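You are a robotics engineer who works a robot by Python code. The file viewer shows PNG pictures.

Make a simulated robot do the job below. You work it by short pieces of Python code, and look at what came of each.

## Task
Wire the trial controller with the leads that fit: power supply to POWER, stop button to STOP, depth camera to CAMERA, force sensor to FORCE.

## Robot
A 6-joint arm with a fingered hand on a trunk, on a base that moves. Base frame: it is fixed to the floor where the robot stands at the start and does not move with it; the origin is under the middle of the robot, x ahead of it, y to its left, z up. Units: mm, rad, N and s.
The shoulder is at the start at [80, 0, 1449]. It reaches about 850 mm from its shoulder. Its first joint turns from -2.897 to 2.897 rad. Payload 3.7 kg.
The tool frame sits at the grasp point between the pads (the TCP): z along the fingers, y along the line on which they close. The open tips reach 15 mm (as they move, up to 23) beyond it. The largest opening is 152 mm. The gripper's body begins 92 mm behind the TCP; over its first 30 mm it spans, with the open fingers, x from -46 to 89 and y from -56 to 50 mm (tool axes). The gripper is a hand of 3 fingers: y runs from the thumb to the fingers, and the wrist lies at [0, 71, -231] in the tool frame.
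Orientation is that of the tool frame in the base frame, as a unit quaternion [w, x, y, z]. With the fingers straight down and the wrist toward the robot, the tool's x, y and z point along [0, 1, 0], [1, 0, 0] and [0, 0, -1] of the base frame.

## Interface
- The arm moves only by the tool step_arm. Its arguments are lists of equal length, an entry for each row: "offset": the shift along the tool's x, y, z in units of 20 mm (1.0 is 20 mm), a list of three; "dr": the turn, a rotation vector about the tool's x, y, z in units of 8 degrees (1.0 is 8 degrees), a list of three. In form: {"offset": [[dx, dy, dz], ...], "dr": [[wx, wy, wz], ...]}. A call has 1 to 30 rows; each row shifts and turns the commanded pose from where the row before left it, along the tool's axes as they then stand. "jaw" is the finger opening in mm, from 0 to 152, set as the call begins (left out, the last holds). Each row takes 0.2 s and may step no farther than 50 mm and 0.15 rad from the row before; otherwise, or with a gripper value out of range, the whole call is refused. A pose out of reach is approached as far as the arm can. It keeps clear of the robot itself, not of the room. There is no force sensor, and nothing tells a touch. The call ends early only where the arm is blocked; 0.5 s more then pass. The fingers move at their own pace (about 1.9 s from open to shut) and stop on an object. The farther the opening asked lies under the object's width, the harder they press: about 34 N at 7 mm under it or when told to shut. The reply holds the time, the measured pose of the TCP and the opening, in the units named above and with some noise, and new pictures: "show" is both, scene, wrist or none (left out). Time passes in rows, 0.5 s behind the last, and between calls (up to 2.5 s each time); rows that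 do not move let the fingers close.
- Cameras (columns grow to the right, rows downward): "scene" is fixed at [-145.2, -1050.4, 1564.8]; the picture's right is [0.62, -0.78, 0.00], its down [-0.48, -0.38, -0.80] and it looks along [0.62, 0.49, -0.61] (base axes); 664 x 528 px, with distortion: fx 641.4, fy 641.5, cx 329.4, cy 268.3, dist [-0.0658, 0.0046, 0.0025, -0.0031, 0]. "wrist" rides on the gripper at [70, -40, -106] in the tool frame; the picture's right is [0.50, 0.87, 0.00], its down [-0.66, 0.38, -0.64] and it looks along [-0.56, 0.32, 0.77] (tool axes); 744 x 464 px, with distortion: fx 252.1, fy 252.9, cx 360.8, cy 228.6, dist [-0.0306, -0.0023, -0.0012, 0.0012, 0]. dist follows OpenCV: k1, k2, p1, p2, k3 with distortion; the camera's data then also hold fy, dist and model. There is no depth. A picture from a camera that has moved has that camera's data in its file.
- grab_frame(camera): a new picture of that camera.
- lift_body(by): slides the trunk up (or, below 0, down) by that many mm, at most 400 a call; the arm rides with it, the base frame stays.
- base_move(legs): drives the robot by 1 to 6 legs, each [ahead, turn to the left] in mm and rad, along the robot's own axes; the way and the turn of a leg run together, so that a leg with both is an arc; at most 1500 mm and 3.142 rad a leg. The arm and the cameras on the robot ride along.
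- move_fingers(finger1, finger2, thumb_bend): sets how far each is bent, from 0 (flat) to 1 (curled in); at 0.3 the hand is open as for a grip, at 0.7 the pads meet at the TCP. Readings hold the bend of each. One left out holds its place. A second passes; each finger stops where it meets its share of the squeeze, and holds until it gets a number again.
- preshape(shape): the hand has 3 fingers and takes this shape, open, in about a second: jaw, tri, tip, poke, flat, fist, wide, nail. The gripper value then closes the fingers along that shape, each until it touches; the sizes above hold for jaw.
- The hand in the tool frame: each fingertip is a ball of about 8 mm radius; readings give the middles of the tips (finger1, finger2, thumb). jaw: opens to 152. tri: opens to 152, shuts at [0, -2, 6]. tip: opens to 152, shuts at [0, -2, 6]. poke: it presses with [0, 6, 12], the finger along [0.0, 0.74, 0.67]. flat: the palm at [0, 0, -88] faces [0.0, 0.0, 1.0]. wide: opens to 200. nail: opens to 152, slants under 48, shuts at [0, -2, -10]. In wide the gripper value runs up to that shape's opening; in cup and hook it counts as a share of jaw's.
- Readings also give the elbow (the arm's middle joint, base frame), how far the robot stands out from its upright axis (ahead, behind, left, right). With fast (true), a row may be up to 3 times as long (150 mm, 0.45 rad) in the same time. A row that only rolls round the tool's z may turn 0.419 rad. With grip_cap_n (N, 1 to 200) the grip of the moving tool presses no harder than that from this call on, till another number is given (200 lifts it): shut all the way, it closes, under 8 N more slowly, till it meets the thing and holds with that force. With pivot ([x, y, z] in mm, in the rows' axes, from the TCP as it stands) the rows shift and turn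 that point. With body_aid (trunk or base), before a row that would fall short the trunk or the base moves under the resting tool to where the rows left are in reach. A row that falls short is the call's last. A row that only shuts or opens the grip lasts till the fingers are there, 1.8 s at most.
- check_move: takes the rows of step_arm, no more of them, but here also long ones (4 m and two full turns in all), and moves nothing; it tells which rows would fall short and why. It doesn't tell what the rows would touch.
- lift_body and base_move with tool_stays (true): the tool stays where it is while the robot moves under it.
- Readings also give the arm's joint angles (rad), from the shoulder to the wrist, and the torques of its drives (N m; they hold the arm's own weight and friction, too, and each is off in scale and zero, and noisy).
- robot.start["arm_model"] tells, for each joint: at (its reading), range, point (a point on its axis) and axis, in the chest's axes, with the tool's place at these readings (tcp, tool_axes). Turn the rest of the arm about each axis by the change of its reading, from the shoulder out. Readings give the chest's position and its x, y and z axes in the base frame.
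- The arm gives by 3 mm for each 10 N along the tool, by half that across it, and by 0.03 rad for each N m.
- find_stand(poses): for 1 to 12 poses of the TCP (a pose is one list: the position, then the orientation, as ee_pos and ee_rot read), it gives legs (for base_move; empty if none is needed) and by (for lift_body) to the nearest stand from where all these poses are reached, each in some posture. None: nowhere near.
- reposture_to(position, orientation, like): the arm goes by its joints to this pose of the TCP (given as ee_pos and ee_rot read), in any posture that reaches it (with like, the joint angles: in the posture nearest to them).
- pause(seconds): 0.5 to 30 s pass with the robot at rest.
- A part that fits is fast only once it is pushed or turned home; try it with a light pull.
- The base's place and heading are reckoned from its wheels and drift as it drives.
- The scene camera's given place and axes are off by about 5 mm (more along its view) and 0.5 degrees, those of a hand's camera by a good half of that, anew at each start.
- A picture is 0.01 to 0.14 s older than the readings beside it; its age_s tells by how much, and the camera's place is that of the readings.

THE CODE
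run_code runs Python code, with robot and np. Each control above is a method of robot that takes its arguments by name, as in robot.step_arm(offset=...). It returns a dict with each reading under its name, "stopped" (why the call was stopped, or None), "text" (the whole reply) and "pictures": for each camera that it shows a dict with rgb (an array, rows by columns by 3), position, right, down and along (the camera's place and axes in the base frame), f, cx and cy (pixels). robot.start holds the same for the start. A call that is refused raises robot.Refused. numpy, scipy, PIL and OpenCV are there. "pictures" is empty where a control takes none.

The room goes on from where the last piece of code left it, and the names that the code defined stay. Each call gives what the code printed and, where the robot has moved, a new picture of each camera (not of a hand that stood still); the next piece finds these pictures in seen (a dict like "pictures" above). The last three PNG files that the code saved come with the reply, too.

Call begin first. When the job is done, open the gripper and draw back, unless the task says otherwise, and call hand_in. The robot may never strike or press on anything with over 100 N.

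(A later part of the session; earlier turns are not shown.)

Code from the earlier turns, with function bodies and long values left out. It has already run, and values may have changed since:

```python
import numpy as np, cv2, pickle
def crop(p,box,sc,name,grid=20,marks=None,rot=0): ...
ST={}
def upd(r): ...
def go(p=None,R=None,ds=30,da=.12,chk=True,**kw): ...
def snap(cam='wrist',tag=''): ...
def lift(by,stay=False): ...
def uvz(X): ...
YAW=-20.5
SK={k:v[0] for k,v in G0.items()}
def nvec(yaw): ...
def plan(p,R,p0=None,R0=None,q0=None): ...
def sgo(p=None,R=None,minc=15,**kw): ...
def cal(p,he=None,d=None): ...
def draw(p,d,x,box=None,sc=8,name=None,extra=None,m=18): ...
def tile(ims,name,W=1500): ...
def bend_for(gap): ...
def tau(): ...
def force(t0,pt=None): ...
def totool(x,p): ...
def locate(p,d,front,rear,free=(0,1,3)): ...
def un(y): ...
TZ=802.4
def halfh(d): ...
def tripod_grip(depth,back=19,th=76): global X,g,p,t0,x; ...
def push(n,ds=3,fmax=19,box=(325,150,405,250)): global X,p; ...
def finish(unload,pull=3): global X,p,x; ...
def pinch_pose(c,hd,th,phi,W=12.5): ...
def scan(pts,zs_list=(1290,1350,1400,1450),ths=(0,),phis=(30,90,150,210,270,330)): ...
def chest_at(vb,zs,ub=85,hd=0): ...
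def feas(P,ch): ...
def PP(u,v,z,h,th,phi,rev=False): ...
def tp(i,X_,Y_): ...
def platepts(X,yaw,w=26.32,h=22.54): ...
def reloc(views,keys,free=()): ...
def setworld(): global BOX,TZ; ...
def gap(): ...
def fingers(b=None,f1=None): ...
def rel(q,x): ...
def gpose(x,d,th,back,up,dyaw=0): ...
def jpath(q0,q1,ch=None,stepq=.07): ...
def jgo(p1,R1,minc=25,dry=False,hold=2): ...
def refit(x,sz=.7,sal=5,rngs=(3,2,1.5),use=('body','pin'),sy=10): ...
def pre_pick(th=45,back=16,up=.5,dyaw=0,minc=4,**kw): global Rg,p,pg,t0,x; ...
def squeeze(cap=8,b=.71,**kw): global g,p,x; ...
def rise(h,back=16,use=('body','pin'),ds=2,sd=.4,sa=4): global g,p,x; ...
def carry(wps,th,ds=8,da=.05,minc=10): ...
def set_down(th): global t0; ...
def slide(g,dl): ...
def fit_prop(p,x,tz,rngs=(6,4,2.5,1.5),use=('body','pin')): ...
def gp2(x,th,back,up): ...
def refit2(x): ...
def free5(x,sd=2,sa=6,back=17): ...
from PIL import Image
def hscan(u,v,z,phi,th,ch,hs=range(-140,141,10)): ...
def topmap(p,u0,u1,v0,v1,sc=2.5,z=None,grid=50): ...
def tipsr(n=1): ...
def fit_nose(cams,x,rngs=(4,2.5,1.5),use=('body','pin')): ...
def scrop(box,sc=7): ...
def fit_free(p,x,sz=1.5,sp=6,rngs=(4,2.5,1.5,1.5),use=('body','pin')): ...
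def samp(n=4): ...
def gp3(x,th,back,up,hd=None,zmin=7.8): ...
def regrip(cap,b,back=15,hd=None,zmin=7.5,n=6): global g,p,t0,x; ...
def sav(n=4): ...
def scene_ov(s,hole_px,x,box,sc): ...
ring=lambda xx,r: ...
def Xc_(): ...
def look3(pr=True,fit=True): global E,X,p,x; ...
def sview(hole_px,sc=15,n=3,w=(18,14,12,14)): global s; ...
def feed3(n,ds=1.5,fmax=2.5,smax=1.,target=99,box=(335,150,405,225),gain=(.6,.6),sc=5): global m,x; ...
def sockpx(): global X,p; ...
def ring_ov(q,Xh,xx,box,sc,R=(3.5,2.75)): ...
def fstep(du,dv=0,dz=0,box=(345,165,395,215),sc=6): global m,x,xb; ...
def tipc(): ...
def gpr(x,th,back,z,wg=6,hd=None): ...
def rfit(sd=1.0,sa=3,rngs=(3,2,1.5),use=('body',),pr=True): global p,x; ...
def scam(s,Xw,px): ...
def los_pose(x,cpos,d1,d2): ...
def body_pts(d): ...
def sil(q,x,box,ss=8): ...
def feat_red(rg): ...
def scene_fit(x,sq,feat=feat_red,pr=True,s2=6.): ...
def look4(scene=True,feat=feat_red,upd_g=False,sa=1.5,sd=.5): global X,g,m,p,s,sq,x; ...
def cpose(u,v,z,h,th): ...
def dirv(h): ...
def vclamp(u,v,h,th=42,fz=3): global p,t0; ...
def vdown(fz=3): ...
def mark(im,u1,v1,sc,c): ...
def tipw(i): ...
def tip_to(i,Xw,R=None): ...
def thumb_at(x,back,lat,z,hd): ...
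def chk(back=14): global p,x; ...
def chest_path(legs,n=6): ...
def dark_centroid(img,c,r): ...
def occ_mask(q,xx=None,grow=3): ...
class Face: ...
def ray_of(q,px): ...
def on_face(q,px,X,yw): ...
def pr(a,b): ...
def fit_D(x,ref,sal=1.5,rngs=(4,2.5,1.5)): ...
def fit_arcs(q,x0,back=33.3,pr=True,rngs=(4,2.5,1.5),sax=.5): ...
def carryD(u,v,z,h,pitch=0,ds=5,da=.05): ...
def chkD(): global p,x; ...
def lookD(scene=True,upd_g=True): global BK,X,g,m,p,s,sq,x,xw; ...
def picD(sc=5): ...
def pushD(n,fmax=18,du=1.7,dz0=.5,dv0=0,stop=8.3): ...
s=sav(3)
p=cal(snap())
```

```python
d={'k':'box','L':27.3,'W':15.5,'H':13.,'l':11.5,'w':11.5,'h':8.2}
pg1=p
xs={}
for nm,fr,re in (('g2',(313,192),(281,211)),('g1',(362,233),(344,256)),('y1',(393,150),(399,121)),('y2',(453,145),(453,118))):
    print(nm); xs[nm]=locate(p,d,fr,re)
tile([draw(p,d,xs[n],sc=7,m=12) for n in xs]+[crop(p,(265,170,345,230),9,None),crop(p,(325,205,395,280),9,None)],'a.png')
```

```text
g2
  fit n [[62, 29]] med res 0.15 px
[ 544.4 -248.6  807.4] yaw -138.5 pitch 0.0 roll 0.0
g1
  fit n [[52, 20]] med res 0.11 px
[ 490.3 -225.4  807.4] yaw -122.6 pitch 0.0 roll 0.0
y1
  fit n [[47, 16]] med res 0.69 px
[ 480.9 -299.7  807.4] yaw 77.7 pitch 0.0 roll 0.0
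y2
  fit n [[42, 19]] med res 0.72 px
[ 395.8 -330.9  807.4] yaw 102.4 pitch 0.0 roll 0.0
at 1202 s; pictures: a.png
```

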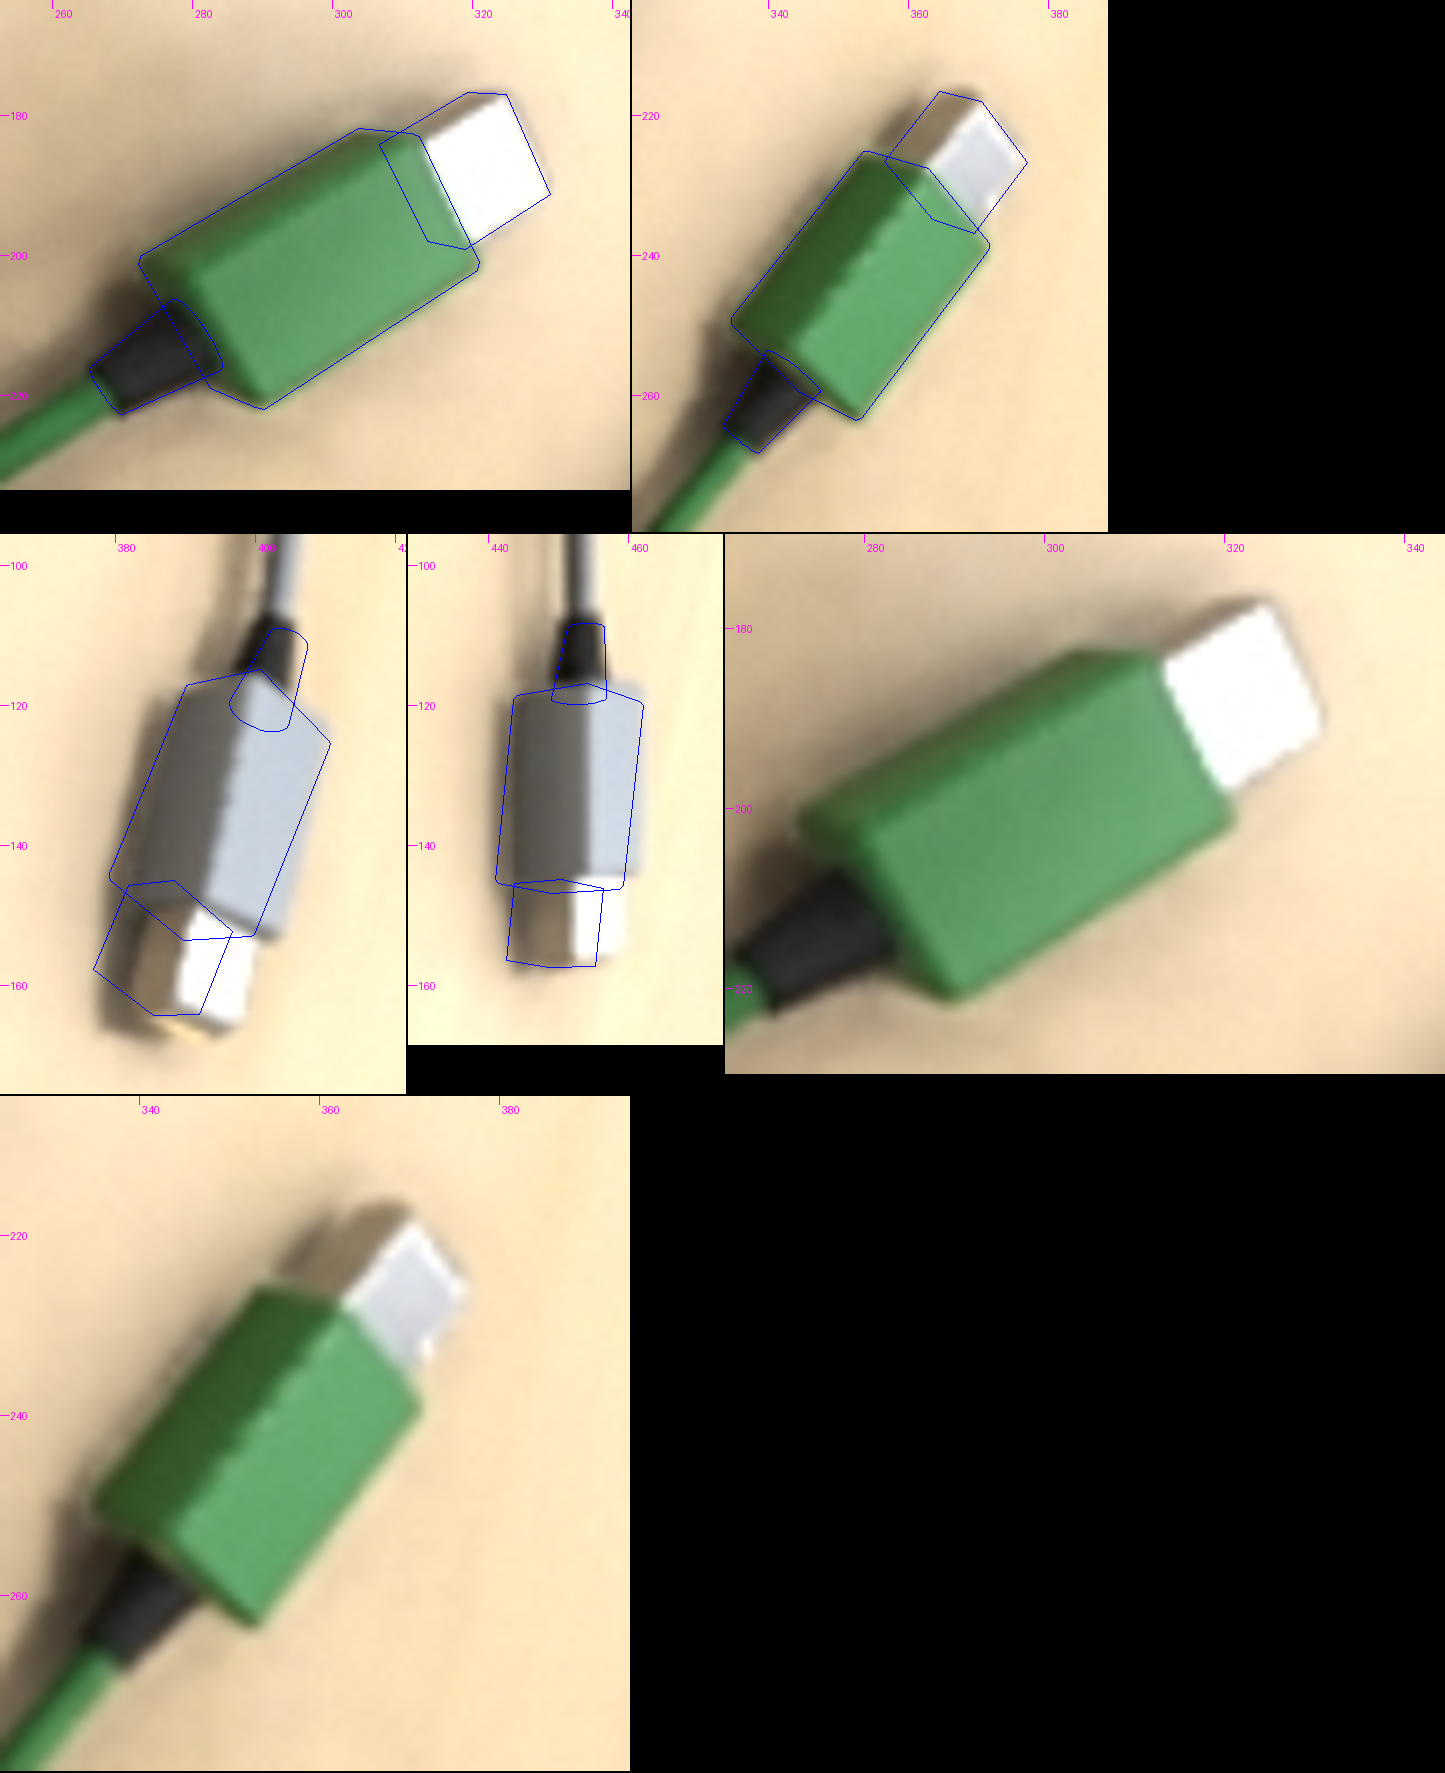

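```python
x=xs['g2'].copy(); TH=45
go(hold=1,grip_cap_n=200); fingers(bend_for(26),0); upd(robot.pause(seconds=.5)); print(gap(),tipsr())
pt,Rt=gp3(x,TH,16,25); print(plan(pt,Rt))
sgo(pt,Rt,ds=8,da=.06,minc=8,hold=2)
p=cal(snap()); x=refit(x); t0=tau()
tile([draw(p,d,x,box=(260,110,460,300),sc=4)],'a.png')
```

```text
28.3 ([(115.1, 0.9, -12.5), (25.5, -0.0, 5.8), (25.2, 0.6, 5.9)], [0.0, 0.61, 0.61])
(np.float64(0.1507302682062477), np.float64(20.155312854495378), array([ 0.218,  0.584,  0.   ,  1.361, -0.611, -1.589,  2.851]))
[ 544.2 -247.   807.6] yaw -137.7 pitch 0.0 roll 0.0 [35, 30] tips [[-18.5, -20.6, 21.9], [-17.3, 23.7, 22.3]]
at 1206 s; pictures: scene, wrist, a.png
```

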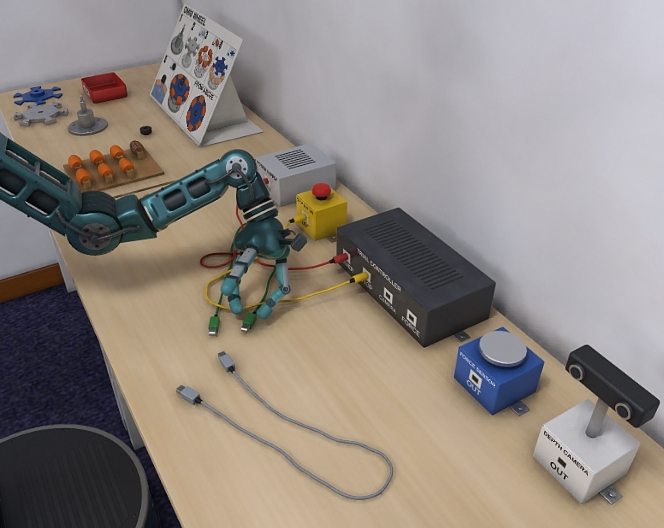

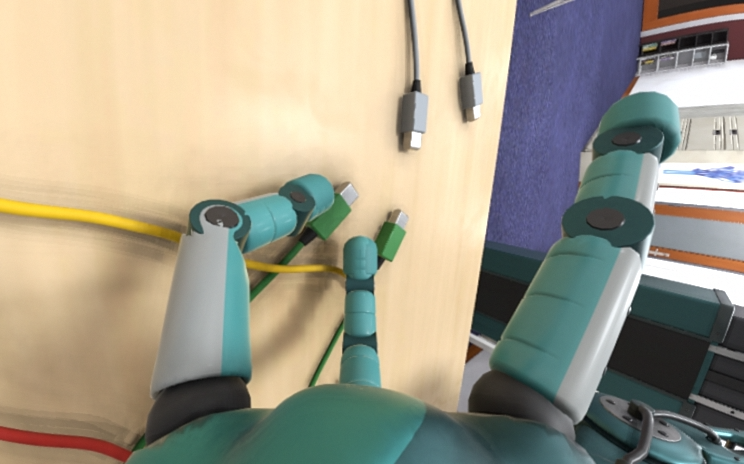

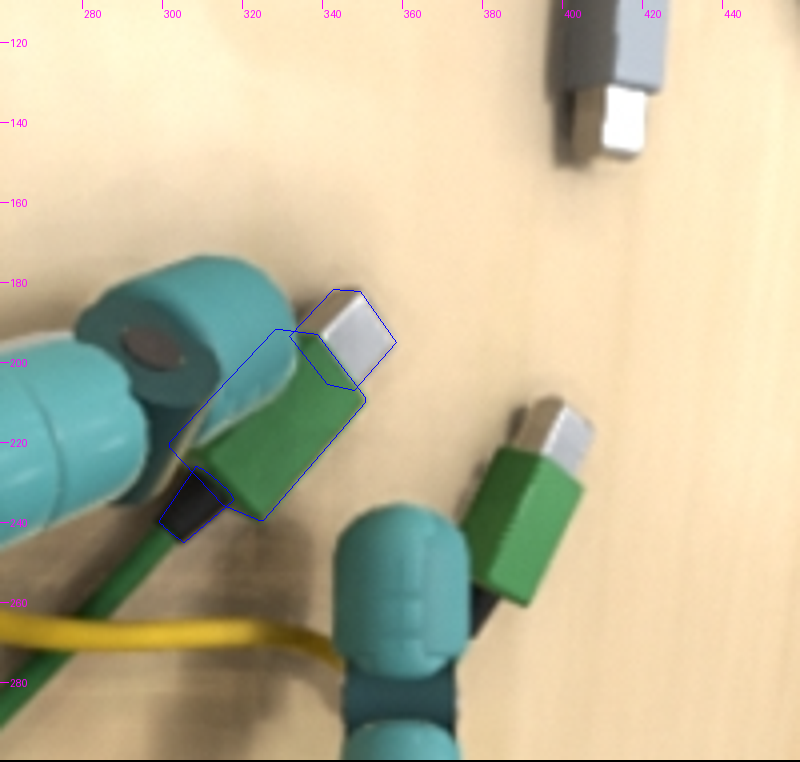

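```python
fingers(bend_for(21)); upd(robot.pause(seconds=.5)); print(gap())
sgo(*gp3(x,TH,16,12),ds=4,minc=3,hold=2); p=cal(snap()); x=refit(x); t0=tau()
for up in (7,5,3.8):
    go(*gp3(x,TH,16,up),ds=2,hold=2); print(up,force(t0))
p=cal(snap()); x=refit(x)
tile([draw(p,d,x,box=(280,150,420,280),sc=6)],'a.png')
```

```text
21.2
[ 544.  -247.9  807.5] yaw -137.3 pitch 0.0 roll 0.0 [39, 29] tips [[-19.3, -19.2, 11.1], [-17.5, 18.0, 10.4]]
7 [-0.1  0.6  0.8]
5 [ 0.1 -0.1  0.8]
3.8 [ 0.  -0.6  2.3]
[ 544.5 -248.5  807.5] yaw -137.7 pitch 0.0 roll 0.0 [40, 29] tips [[-16.6, -19.6, 3.0], [-17.1, 17.4, 2.0]]
at 1212 s; pictures: scene, wrist, a.png
```

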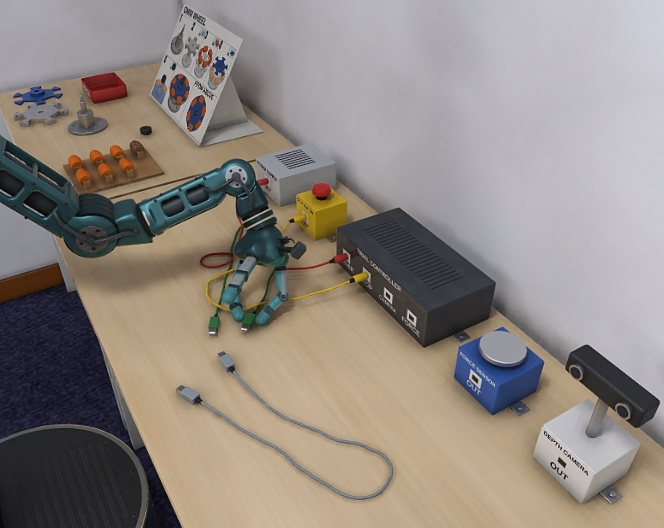

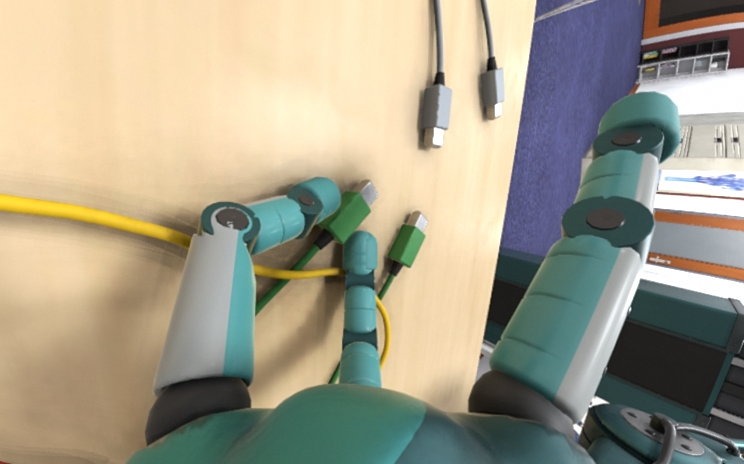

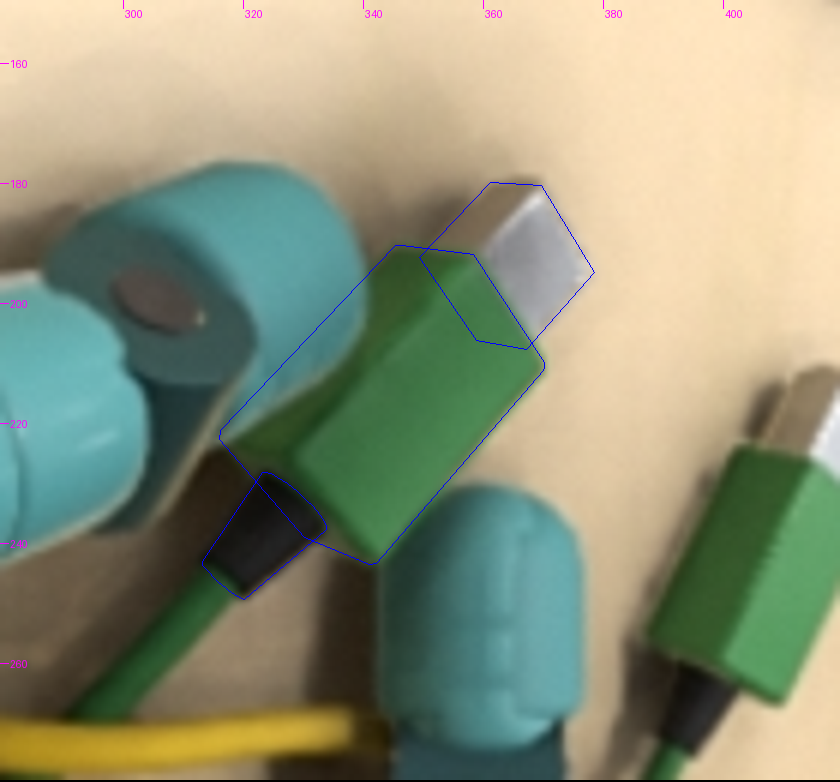

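```python
fingers(bend_for(17.5)); print(gap(),force(t0))
go(ST['cp']+[0,0,-1.3]-np.cross([0,0,1],nvec(x[3]))*-0.6,ds=1,hold=2,grip_cap_n=12); print(force(t0))
fingers(.73); upd(robot.pause(seconds=.5)); print(gap(),force(t0),tipsr())
p=cal(snap()); x=refit(x,sz=1.); g=totool(x,p)
tile([draw(p,d,x,box=(280,150,420,280),sc=6)],'a.png')
```

```text
17.1 [ 0.3 -0.2 -0. ]
[-0.8  0.4  2.5]
12.0 [0.8 0.9 2.5] ([(114.2, 0.0, -12.4), (15.5, -0.3, 6.8), (17.0, -0.7, 6.2)], [0.02, 0.65, 0.67])
[ 542.9 -248.6  807.4] yaw -139.5 pitch 0.0 roll 0.0 [21, 30] tips [[-15.6, -13.4, 2.8], [-18.2, 14.4, 2.1]]
at 1215 s; pictures: scene, wrist, a.png
```

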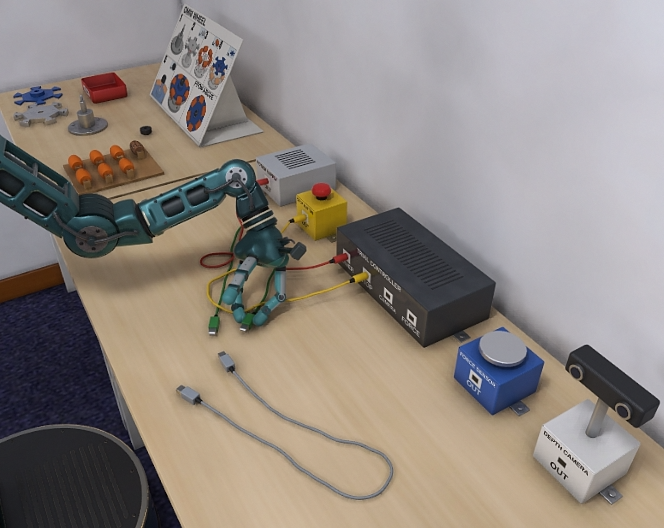

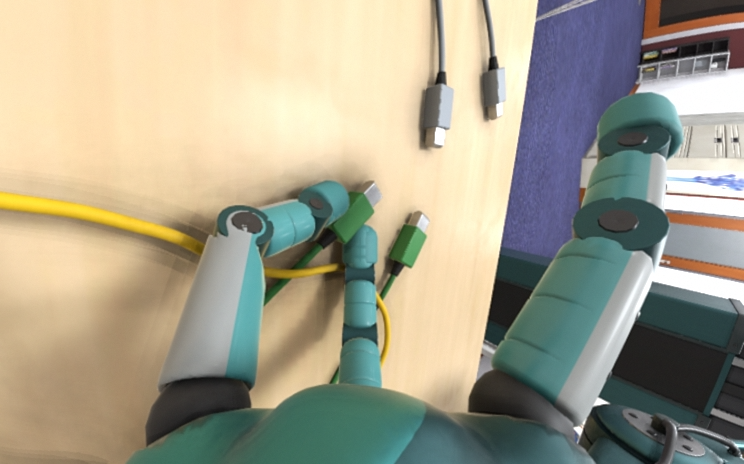

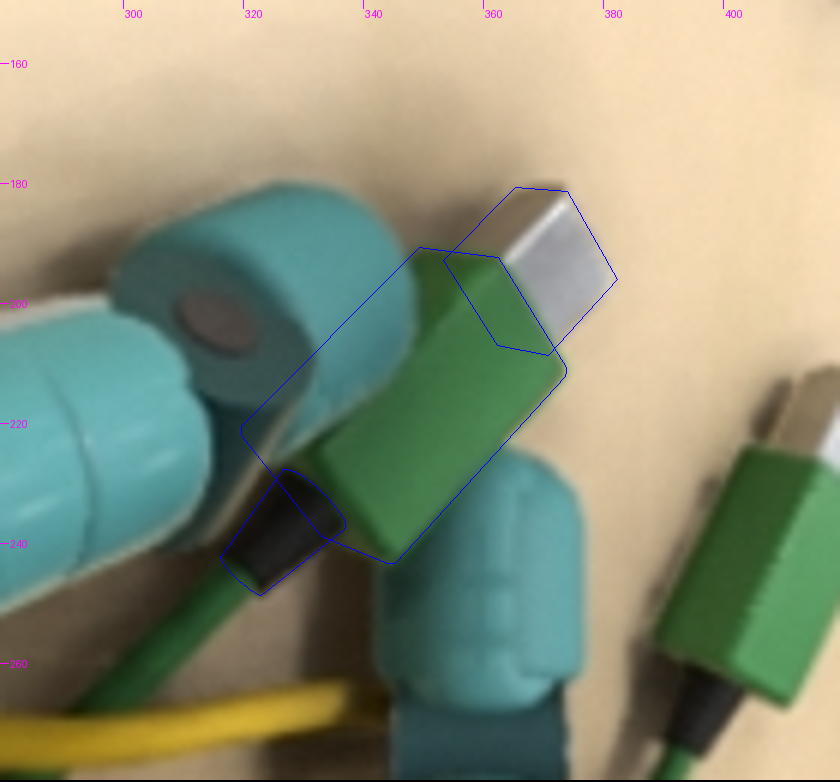

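```python
PBOX=(280,150,420,280)
go(ST['cp']+[0,0,7],ds=2,hold=2); ims=[chk(17)]
carry([(555,-255,TZ+17,-120),(562,-280,TZ+17,-98)],TH,minc=3); ims.append(chk(17))
tile(ims,'a.png')
```

```text
[ 541.8 -248.9  813. ] yaw -141.6 pitch -3.6 roll 0.1 [[-16.2, -13.5, 3.1], [-19.3, 14.8, 1.9]] 12.4
[ 558.5 -297.6  814.7] yaw -101.3 pitch -0.9 roll -0.3 [[-15.9, -13.6, 3.0], [-18.5, 14.7, 2.1]] 12.4
at 1222 s; pictures: scene, wrist, a.png
```

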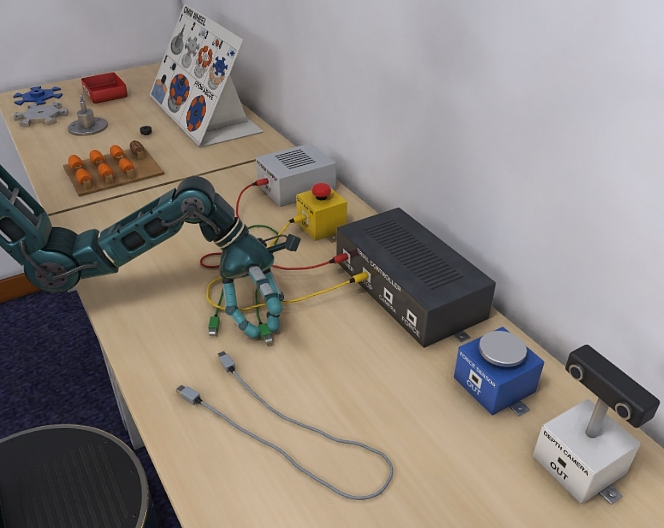

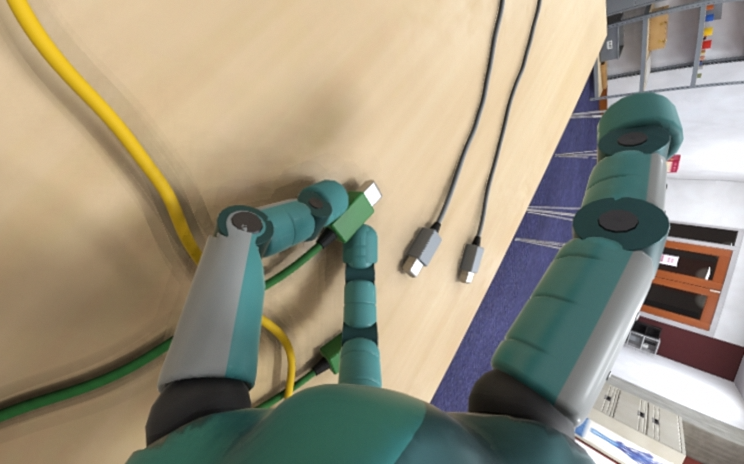

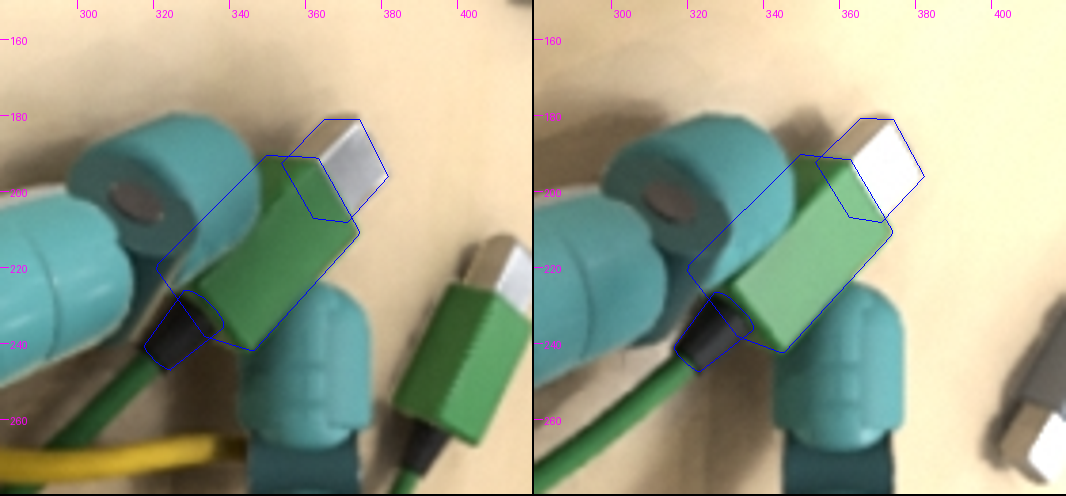

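```python
carry([(585,-312,TZ+17,-72),(625,-345,TZ+17,-55)],TH,minc=3); ims=[chk(17)]
tile(ims,'a.png')
ub,vb,zs=uvz(ST['ch'][0]); print(ub,vb,zs, np.degrees(np.arctan2(ST['ch'][1][1,0],ST['ch'][1][0,0]))-YAW)
for kk in ('CAMERA','FORCE'):
  v_=uvz(SK[kk])[1]
  for dz in (0,-100,-200,100):
    ch=(ST['ch'][0]+[0,0,dz],ST['ch'][1])
    print(kk,dz,[hscan(755,v_,841,30,th,ch,hs=range(-40,21,10)) for th in (30,35,40,45,50)])
```

```text
[ 634.4 -360.2  814.6] yaw -58.3 pitch -0.8 roll -0.3 [[-15.9, -13.6, 3.1], [-18.5, 14.7, 2.2]] 12.4
80.5 19.5 1233.0 -1.6844252058735165
CAMERA 0 ['.... . ..', '.... . ..', '#... . ..', '##.. . ..', '###. . ..']
CAMERA -100 ['.... . ..', '##.. . ..', '###. . ..', '#### . ..', '#### . ..']
CAMERA -200 ['.... . ..', '##.. . ..', '###. . ..', '#### . ..', '#### . ..']
CAMERA 100 ['.... . ..', '.... . ..', '.... . ..', '.... . ..', '.... . ..']
FORCE 0 ['.... . ..', '.... . ..', '.... . ..', '.... . ..', '.... . ..']
FORCE -100 ['.... . ..', '.... . ..', '.... . ..', '#... . ..', '##.. . ..']
FORCE -200 ['.... . ..', '.... . ..', '.... . ..', '#... . ..', '##.. . ..']
FORCE 100 ['.... . ..', '.... . ..', '.... . ..', '.... . ..', '.... . ..']
at 1227 s; pictures: scene, wrist, a.png
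```

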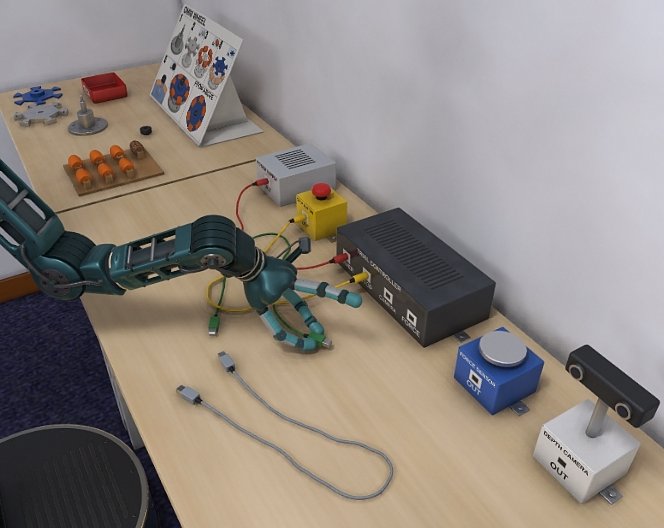

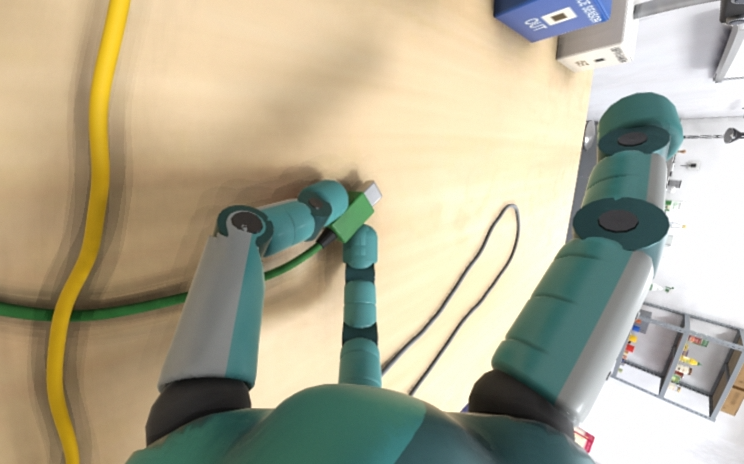

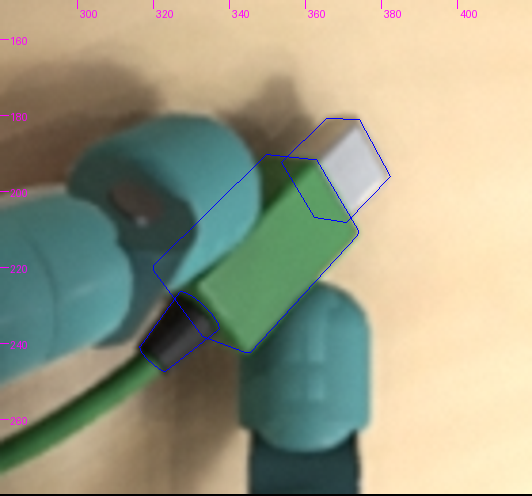

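```python
carry([(660,-388,TZ+17,-48)],TH,minc=3)
def putdown(wg=21,z=11.5):
    c=tipc(); go(ST['cp']+[0,0,TZ+z-c[2]],ds=2,hold=2)
    fingers(bend_for(wg)); go(hold=1,grip_cap_n=200); print('open',gap())
    go(ST['cp']+[0,0,8],ds=3); go(ST['cp']+[0,0,30],ds=10,hold=2)
putdown()
p=cal(snap()); s=sav(1)
tile([topmap(s,350,850,-700,200,sc=1.6)],'t.png')
```

```text
open 22.8
at 1236 s; pictures: scene, wrist, t.png
```

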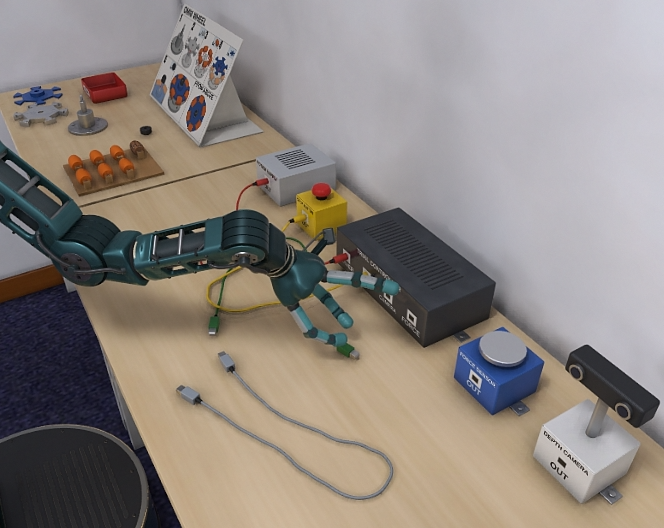

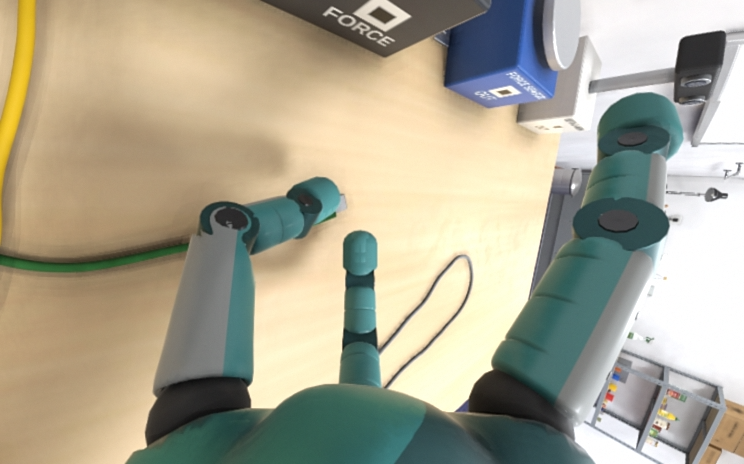

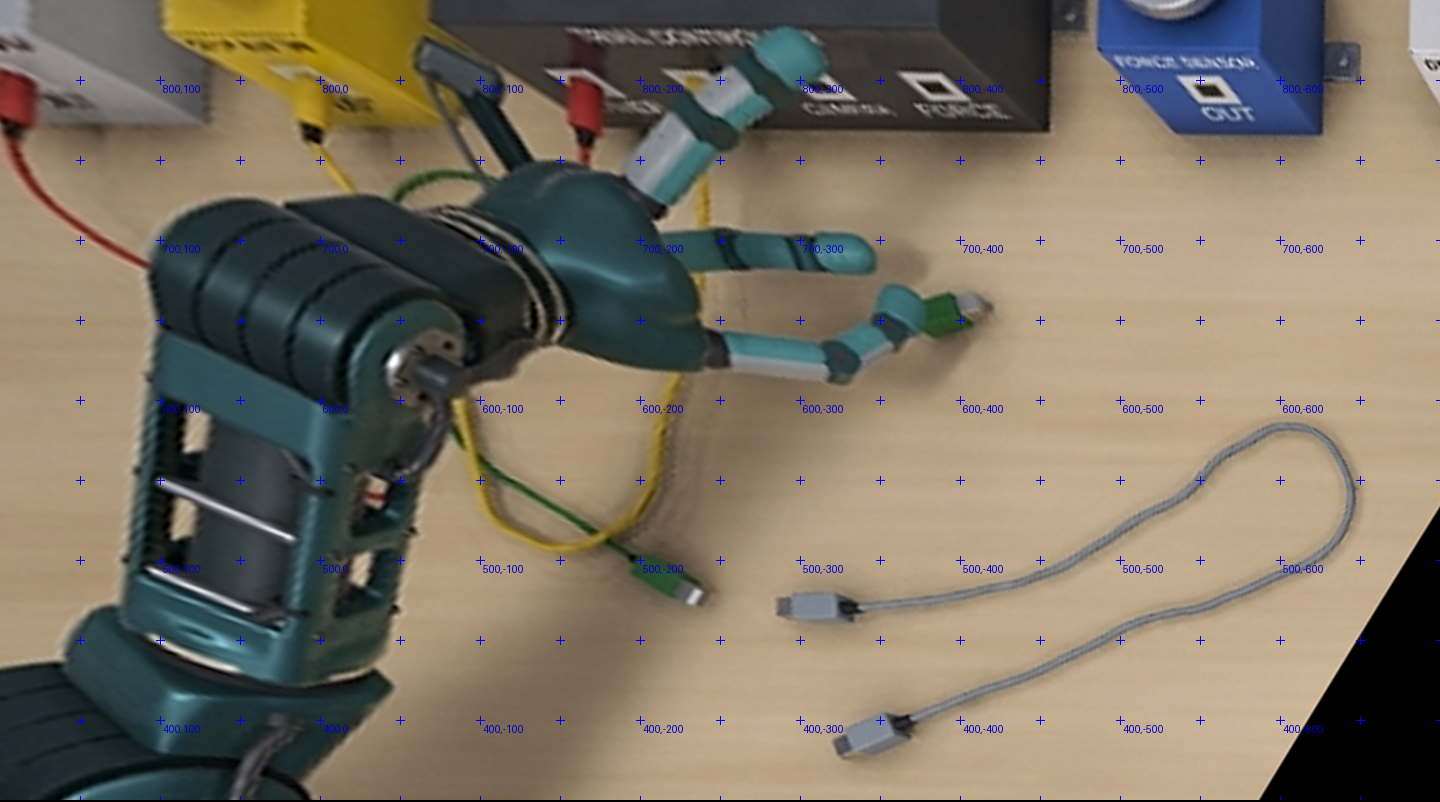

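```python
x=xs['g1'].copy()
fingers(bend_for(24)); 
sgo(*PP(600,-320,TZ+55,-80,45,30),ds=20,minc=10)
sgo(*gp3(x,TH,16,40),ds=20,minc=10); sgo(*gp3(x,TH,16,16),ds=6,minc=5,hold=2)
p=cal(snap()); x=refit(x,rngs=(6,4,2,1.5)); t0=tau()
tile([draw(p,d,x,box=(260,130,440,300),sc=5)],'a.png')
```

```text
[ 489.9 -225.9  807.3] yaw -121.2 pitch 0.0 roll 0.0 [39, 31] tips [[-19.1, -19.1, 14.1], [-18.5, 21.6, 13.3]]
at 1242 s; pictures: scene, wrist, a.png
```

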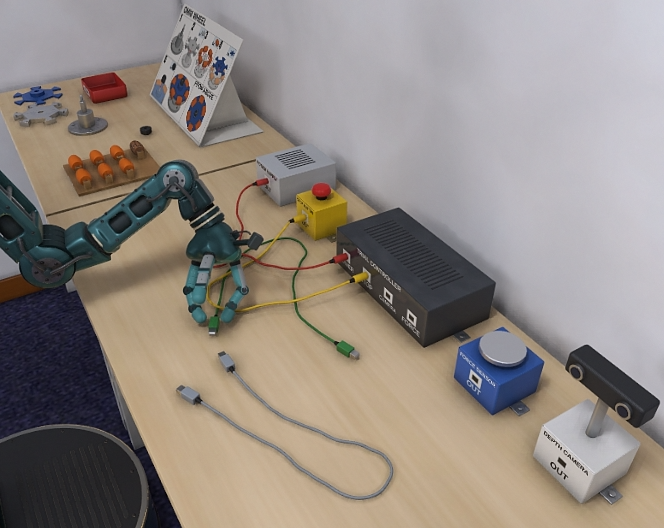

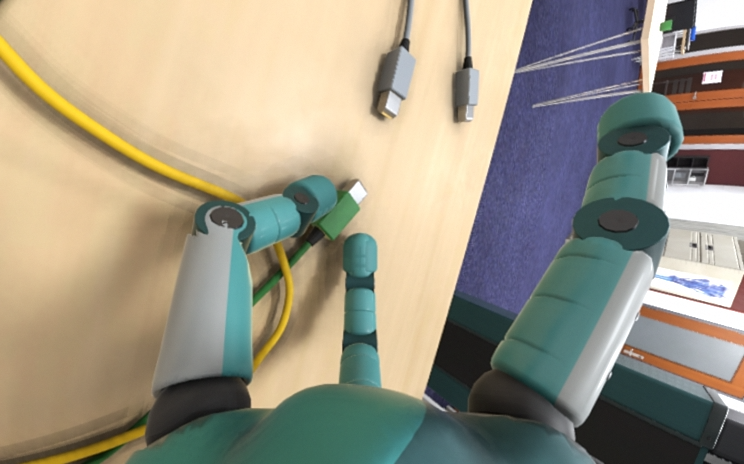

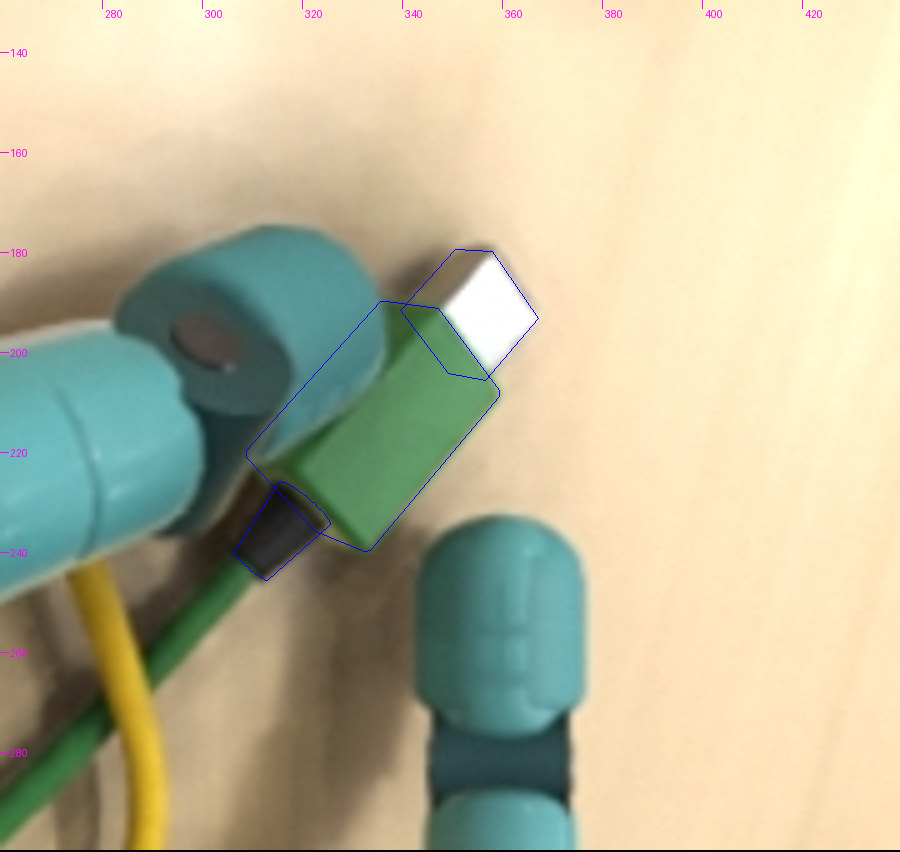

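```python
def boxpinch(back=16,th=None,hd=None):
    global p,x,g,t0
    th=TH if th is None else th
    fingers(bend_for(21)); sgo(*gp3(x,th,back,10,hd),ds=4,minc=2,hold=2); p=cal(snap()); x=refit(x); t0=tau()
    for up in (6,4):
        go(*gp3(x,th,back,up,hd),ds=2,hold=2); F=force(t0); print(up,F)
        if F[2]>4: break
    fingers(bend_for(17.5))
    go(ST['cp']+[0,0,-1.3 if force(t0)[2]<1.5 else 0],ds=1,hold=2,grip_cap_n=12); print(force(t0))
    fingers(.73); upd(robot.pause(seconds=.5)); print(gap(),force(t0))
    p=cal(snap()); x=refit(x,sz=1.); g=totool(x,p)
    return draw(p,d,x,box=PBOX,sc=4)
ims=[boxpinch()]
if 10.5<gap()<14:
    go(ST['cp']+[0,0,7],ds=2,hold=2); ims.append(chk(17))
tile(ims,'a.png')
```

```text
[ 489.5 -225.2  807.3] yaw -120.9 pitch 0.0 roll 0.0 [42, 30] tips [[-17.3, -17.7, 8.1], [-17.3, 19.2, 8.3]]
6 [0.1 0.3 0.2]
4 [ 0.3 -1.3  2.8]
[1.  0.6 1.8]
13.5 [0.6 1.1 2.2]
[ 485.8 -225.8  808.5] yaw -124.2 pitch 0.0 roll 0.0 [21, 32] tips [[-17.6, -14.4, 1.9], [-16.5, 15.1, 2.9]]
[ 486.  -225.9  815.4] yaw -124.3 pitch 0.0 roll -0.0 [[-17.6, -14.6, 2.0], [-16.5, 14.8, 3.0]] 13.5
at 1253 s; pictures: scene, wrist, a.png
```

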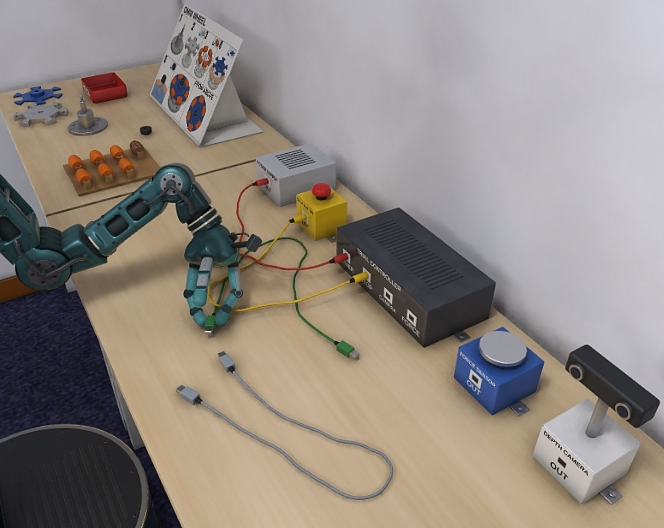

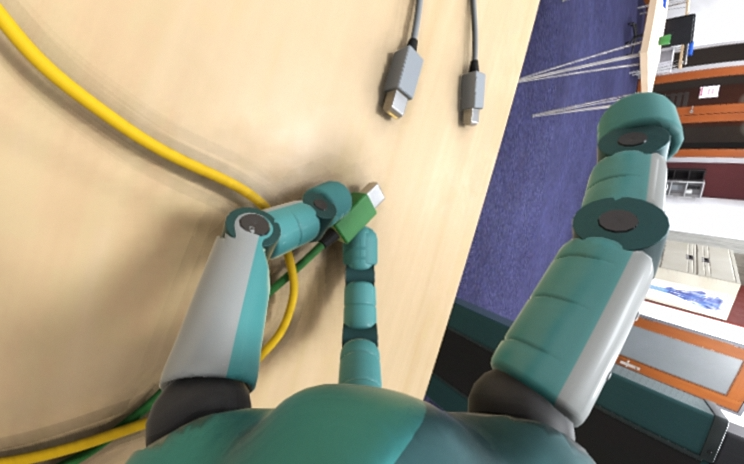

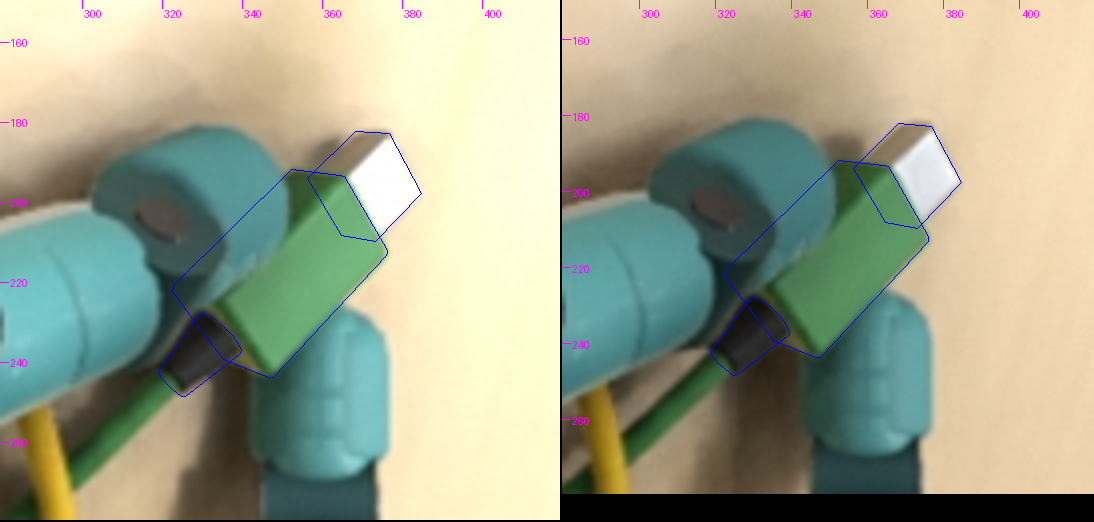

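```python
carry([(502,-238,TZ+18,-102),(525,-265,TZ+18,-78),(555,-305,TZ+18,-68)],TH,minc=3); ims=[chk(17)]; print(force(t0))
carry([(585,-380,TZ+18,-68),(605,-450,TZ+18,-60)],TH,minc=3); ims.append(chk(17))
s=sav(1); tile(ims+[topmap(s,350,850,-700,200,sc=1.6)],'a.png')
```

```text
[ 558.8 -323.8  815.7] yaw -73.5 pitch -0.9 roll 0.1 [[-17.6, -14.6, 2.1], [-17.7, 14.9, 3.1]] 13.5
[-2.2 -1.  -0.6]
[ 611.4 -468.1  815.6] yaw -65.5 pitch -0.7 roll 0.2 [[-17.6, -14.6, 2.3], [-17.6, 14.9, 3.1]] 13.5
at 1265 s; pictures: scene, wrist, a.png
```

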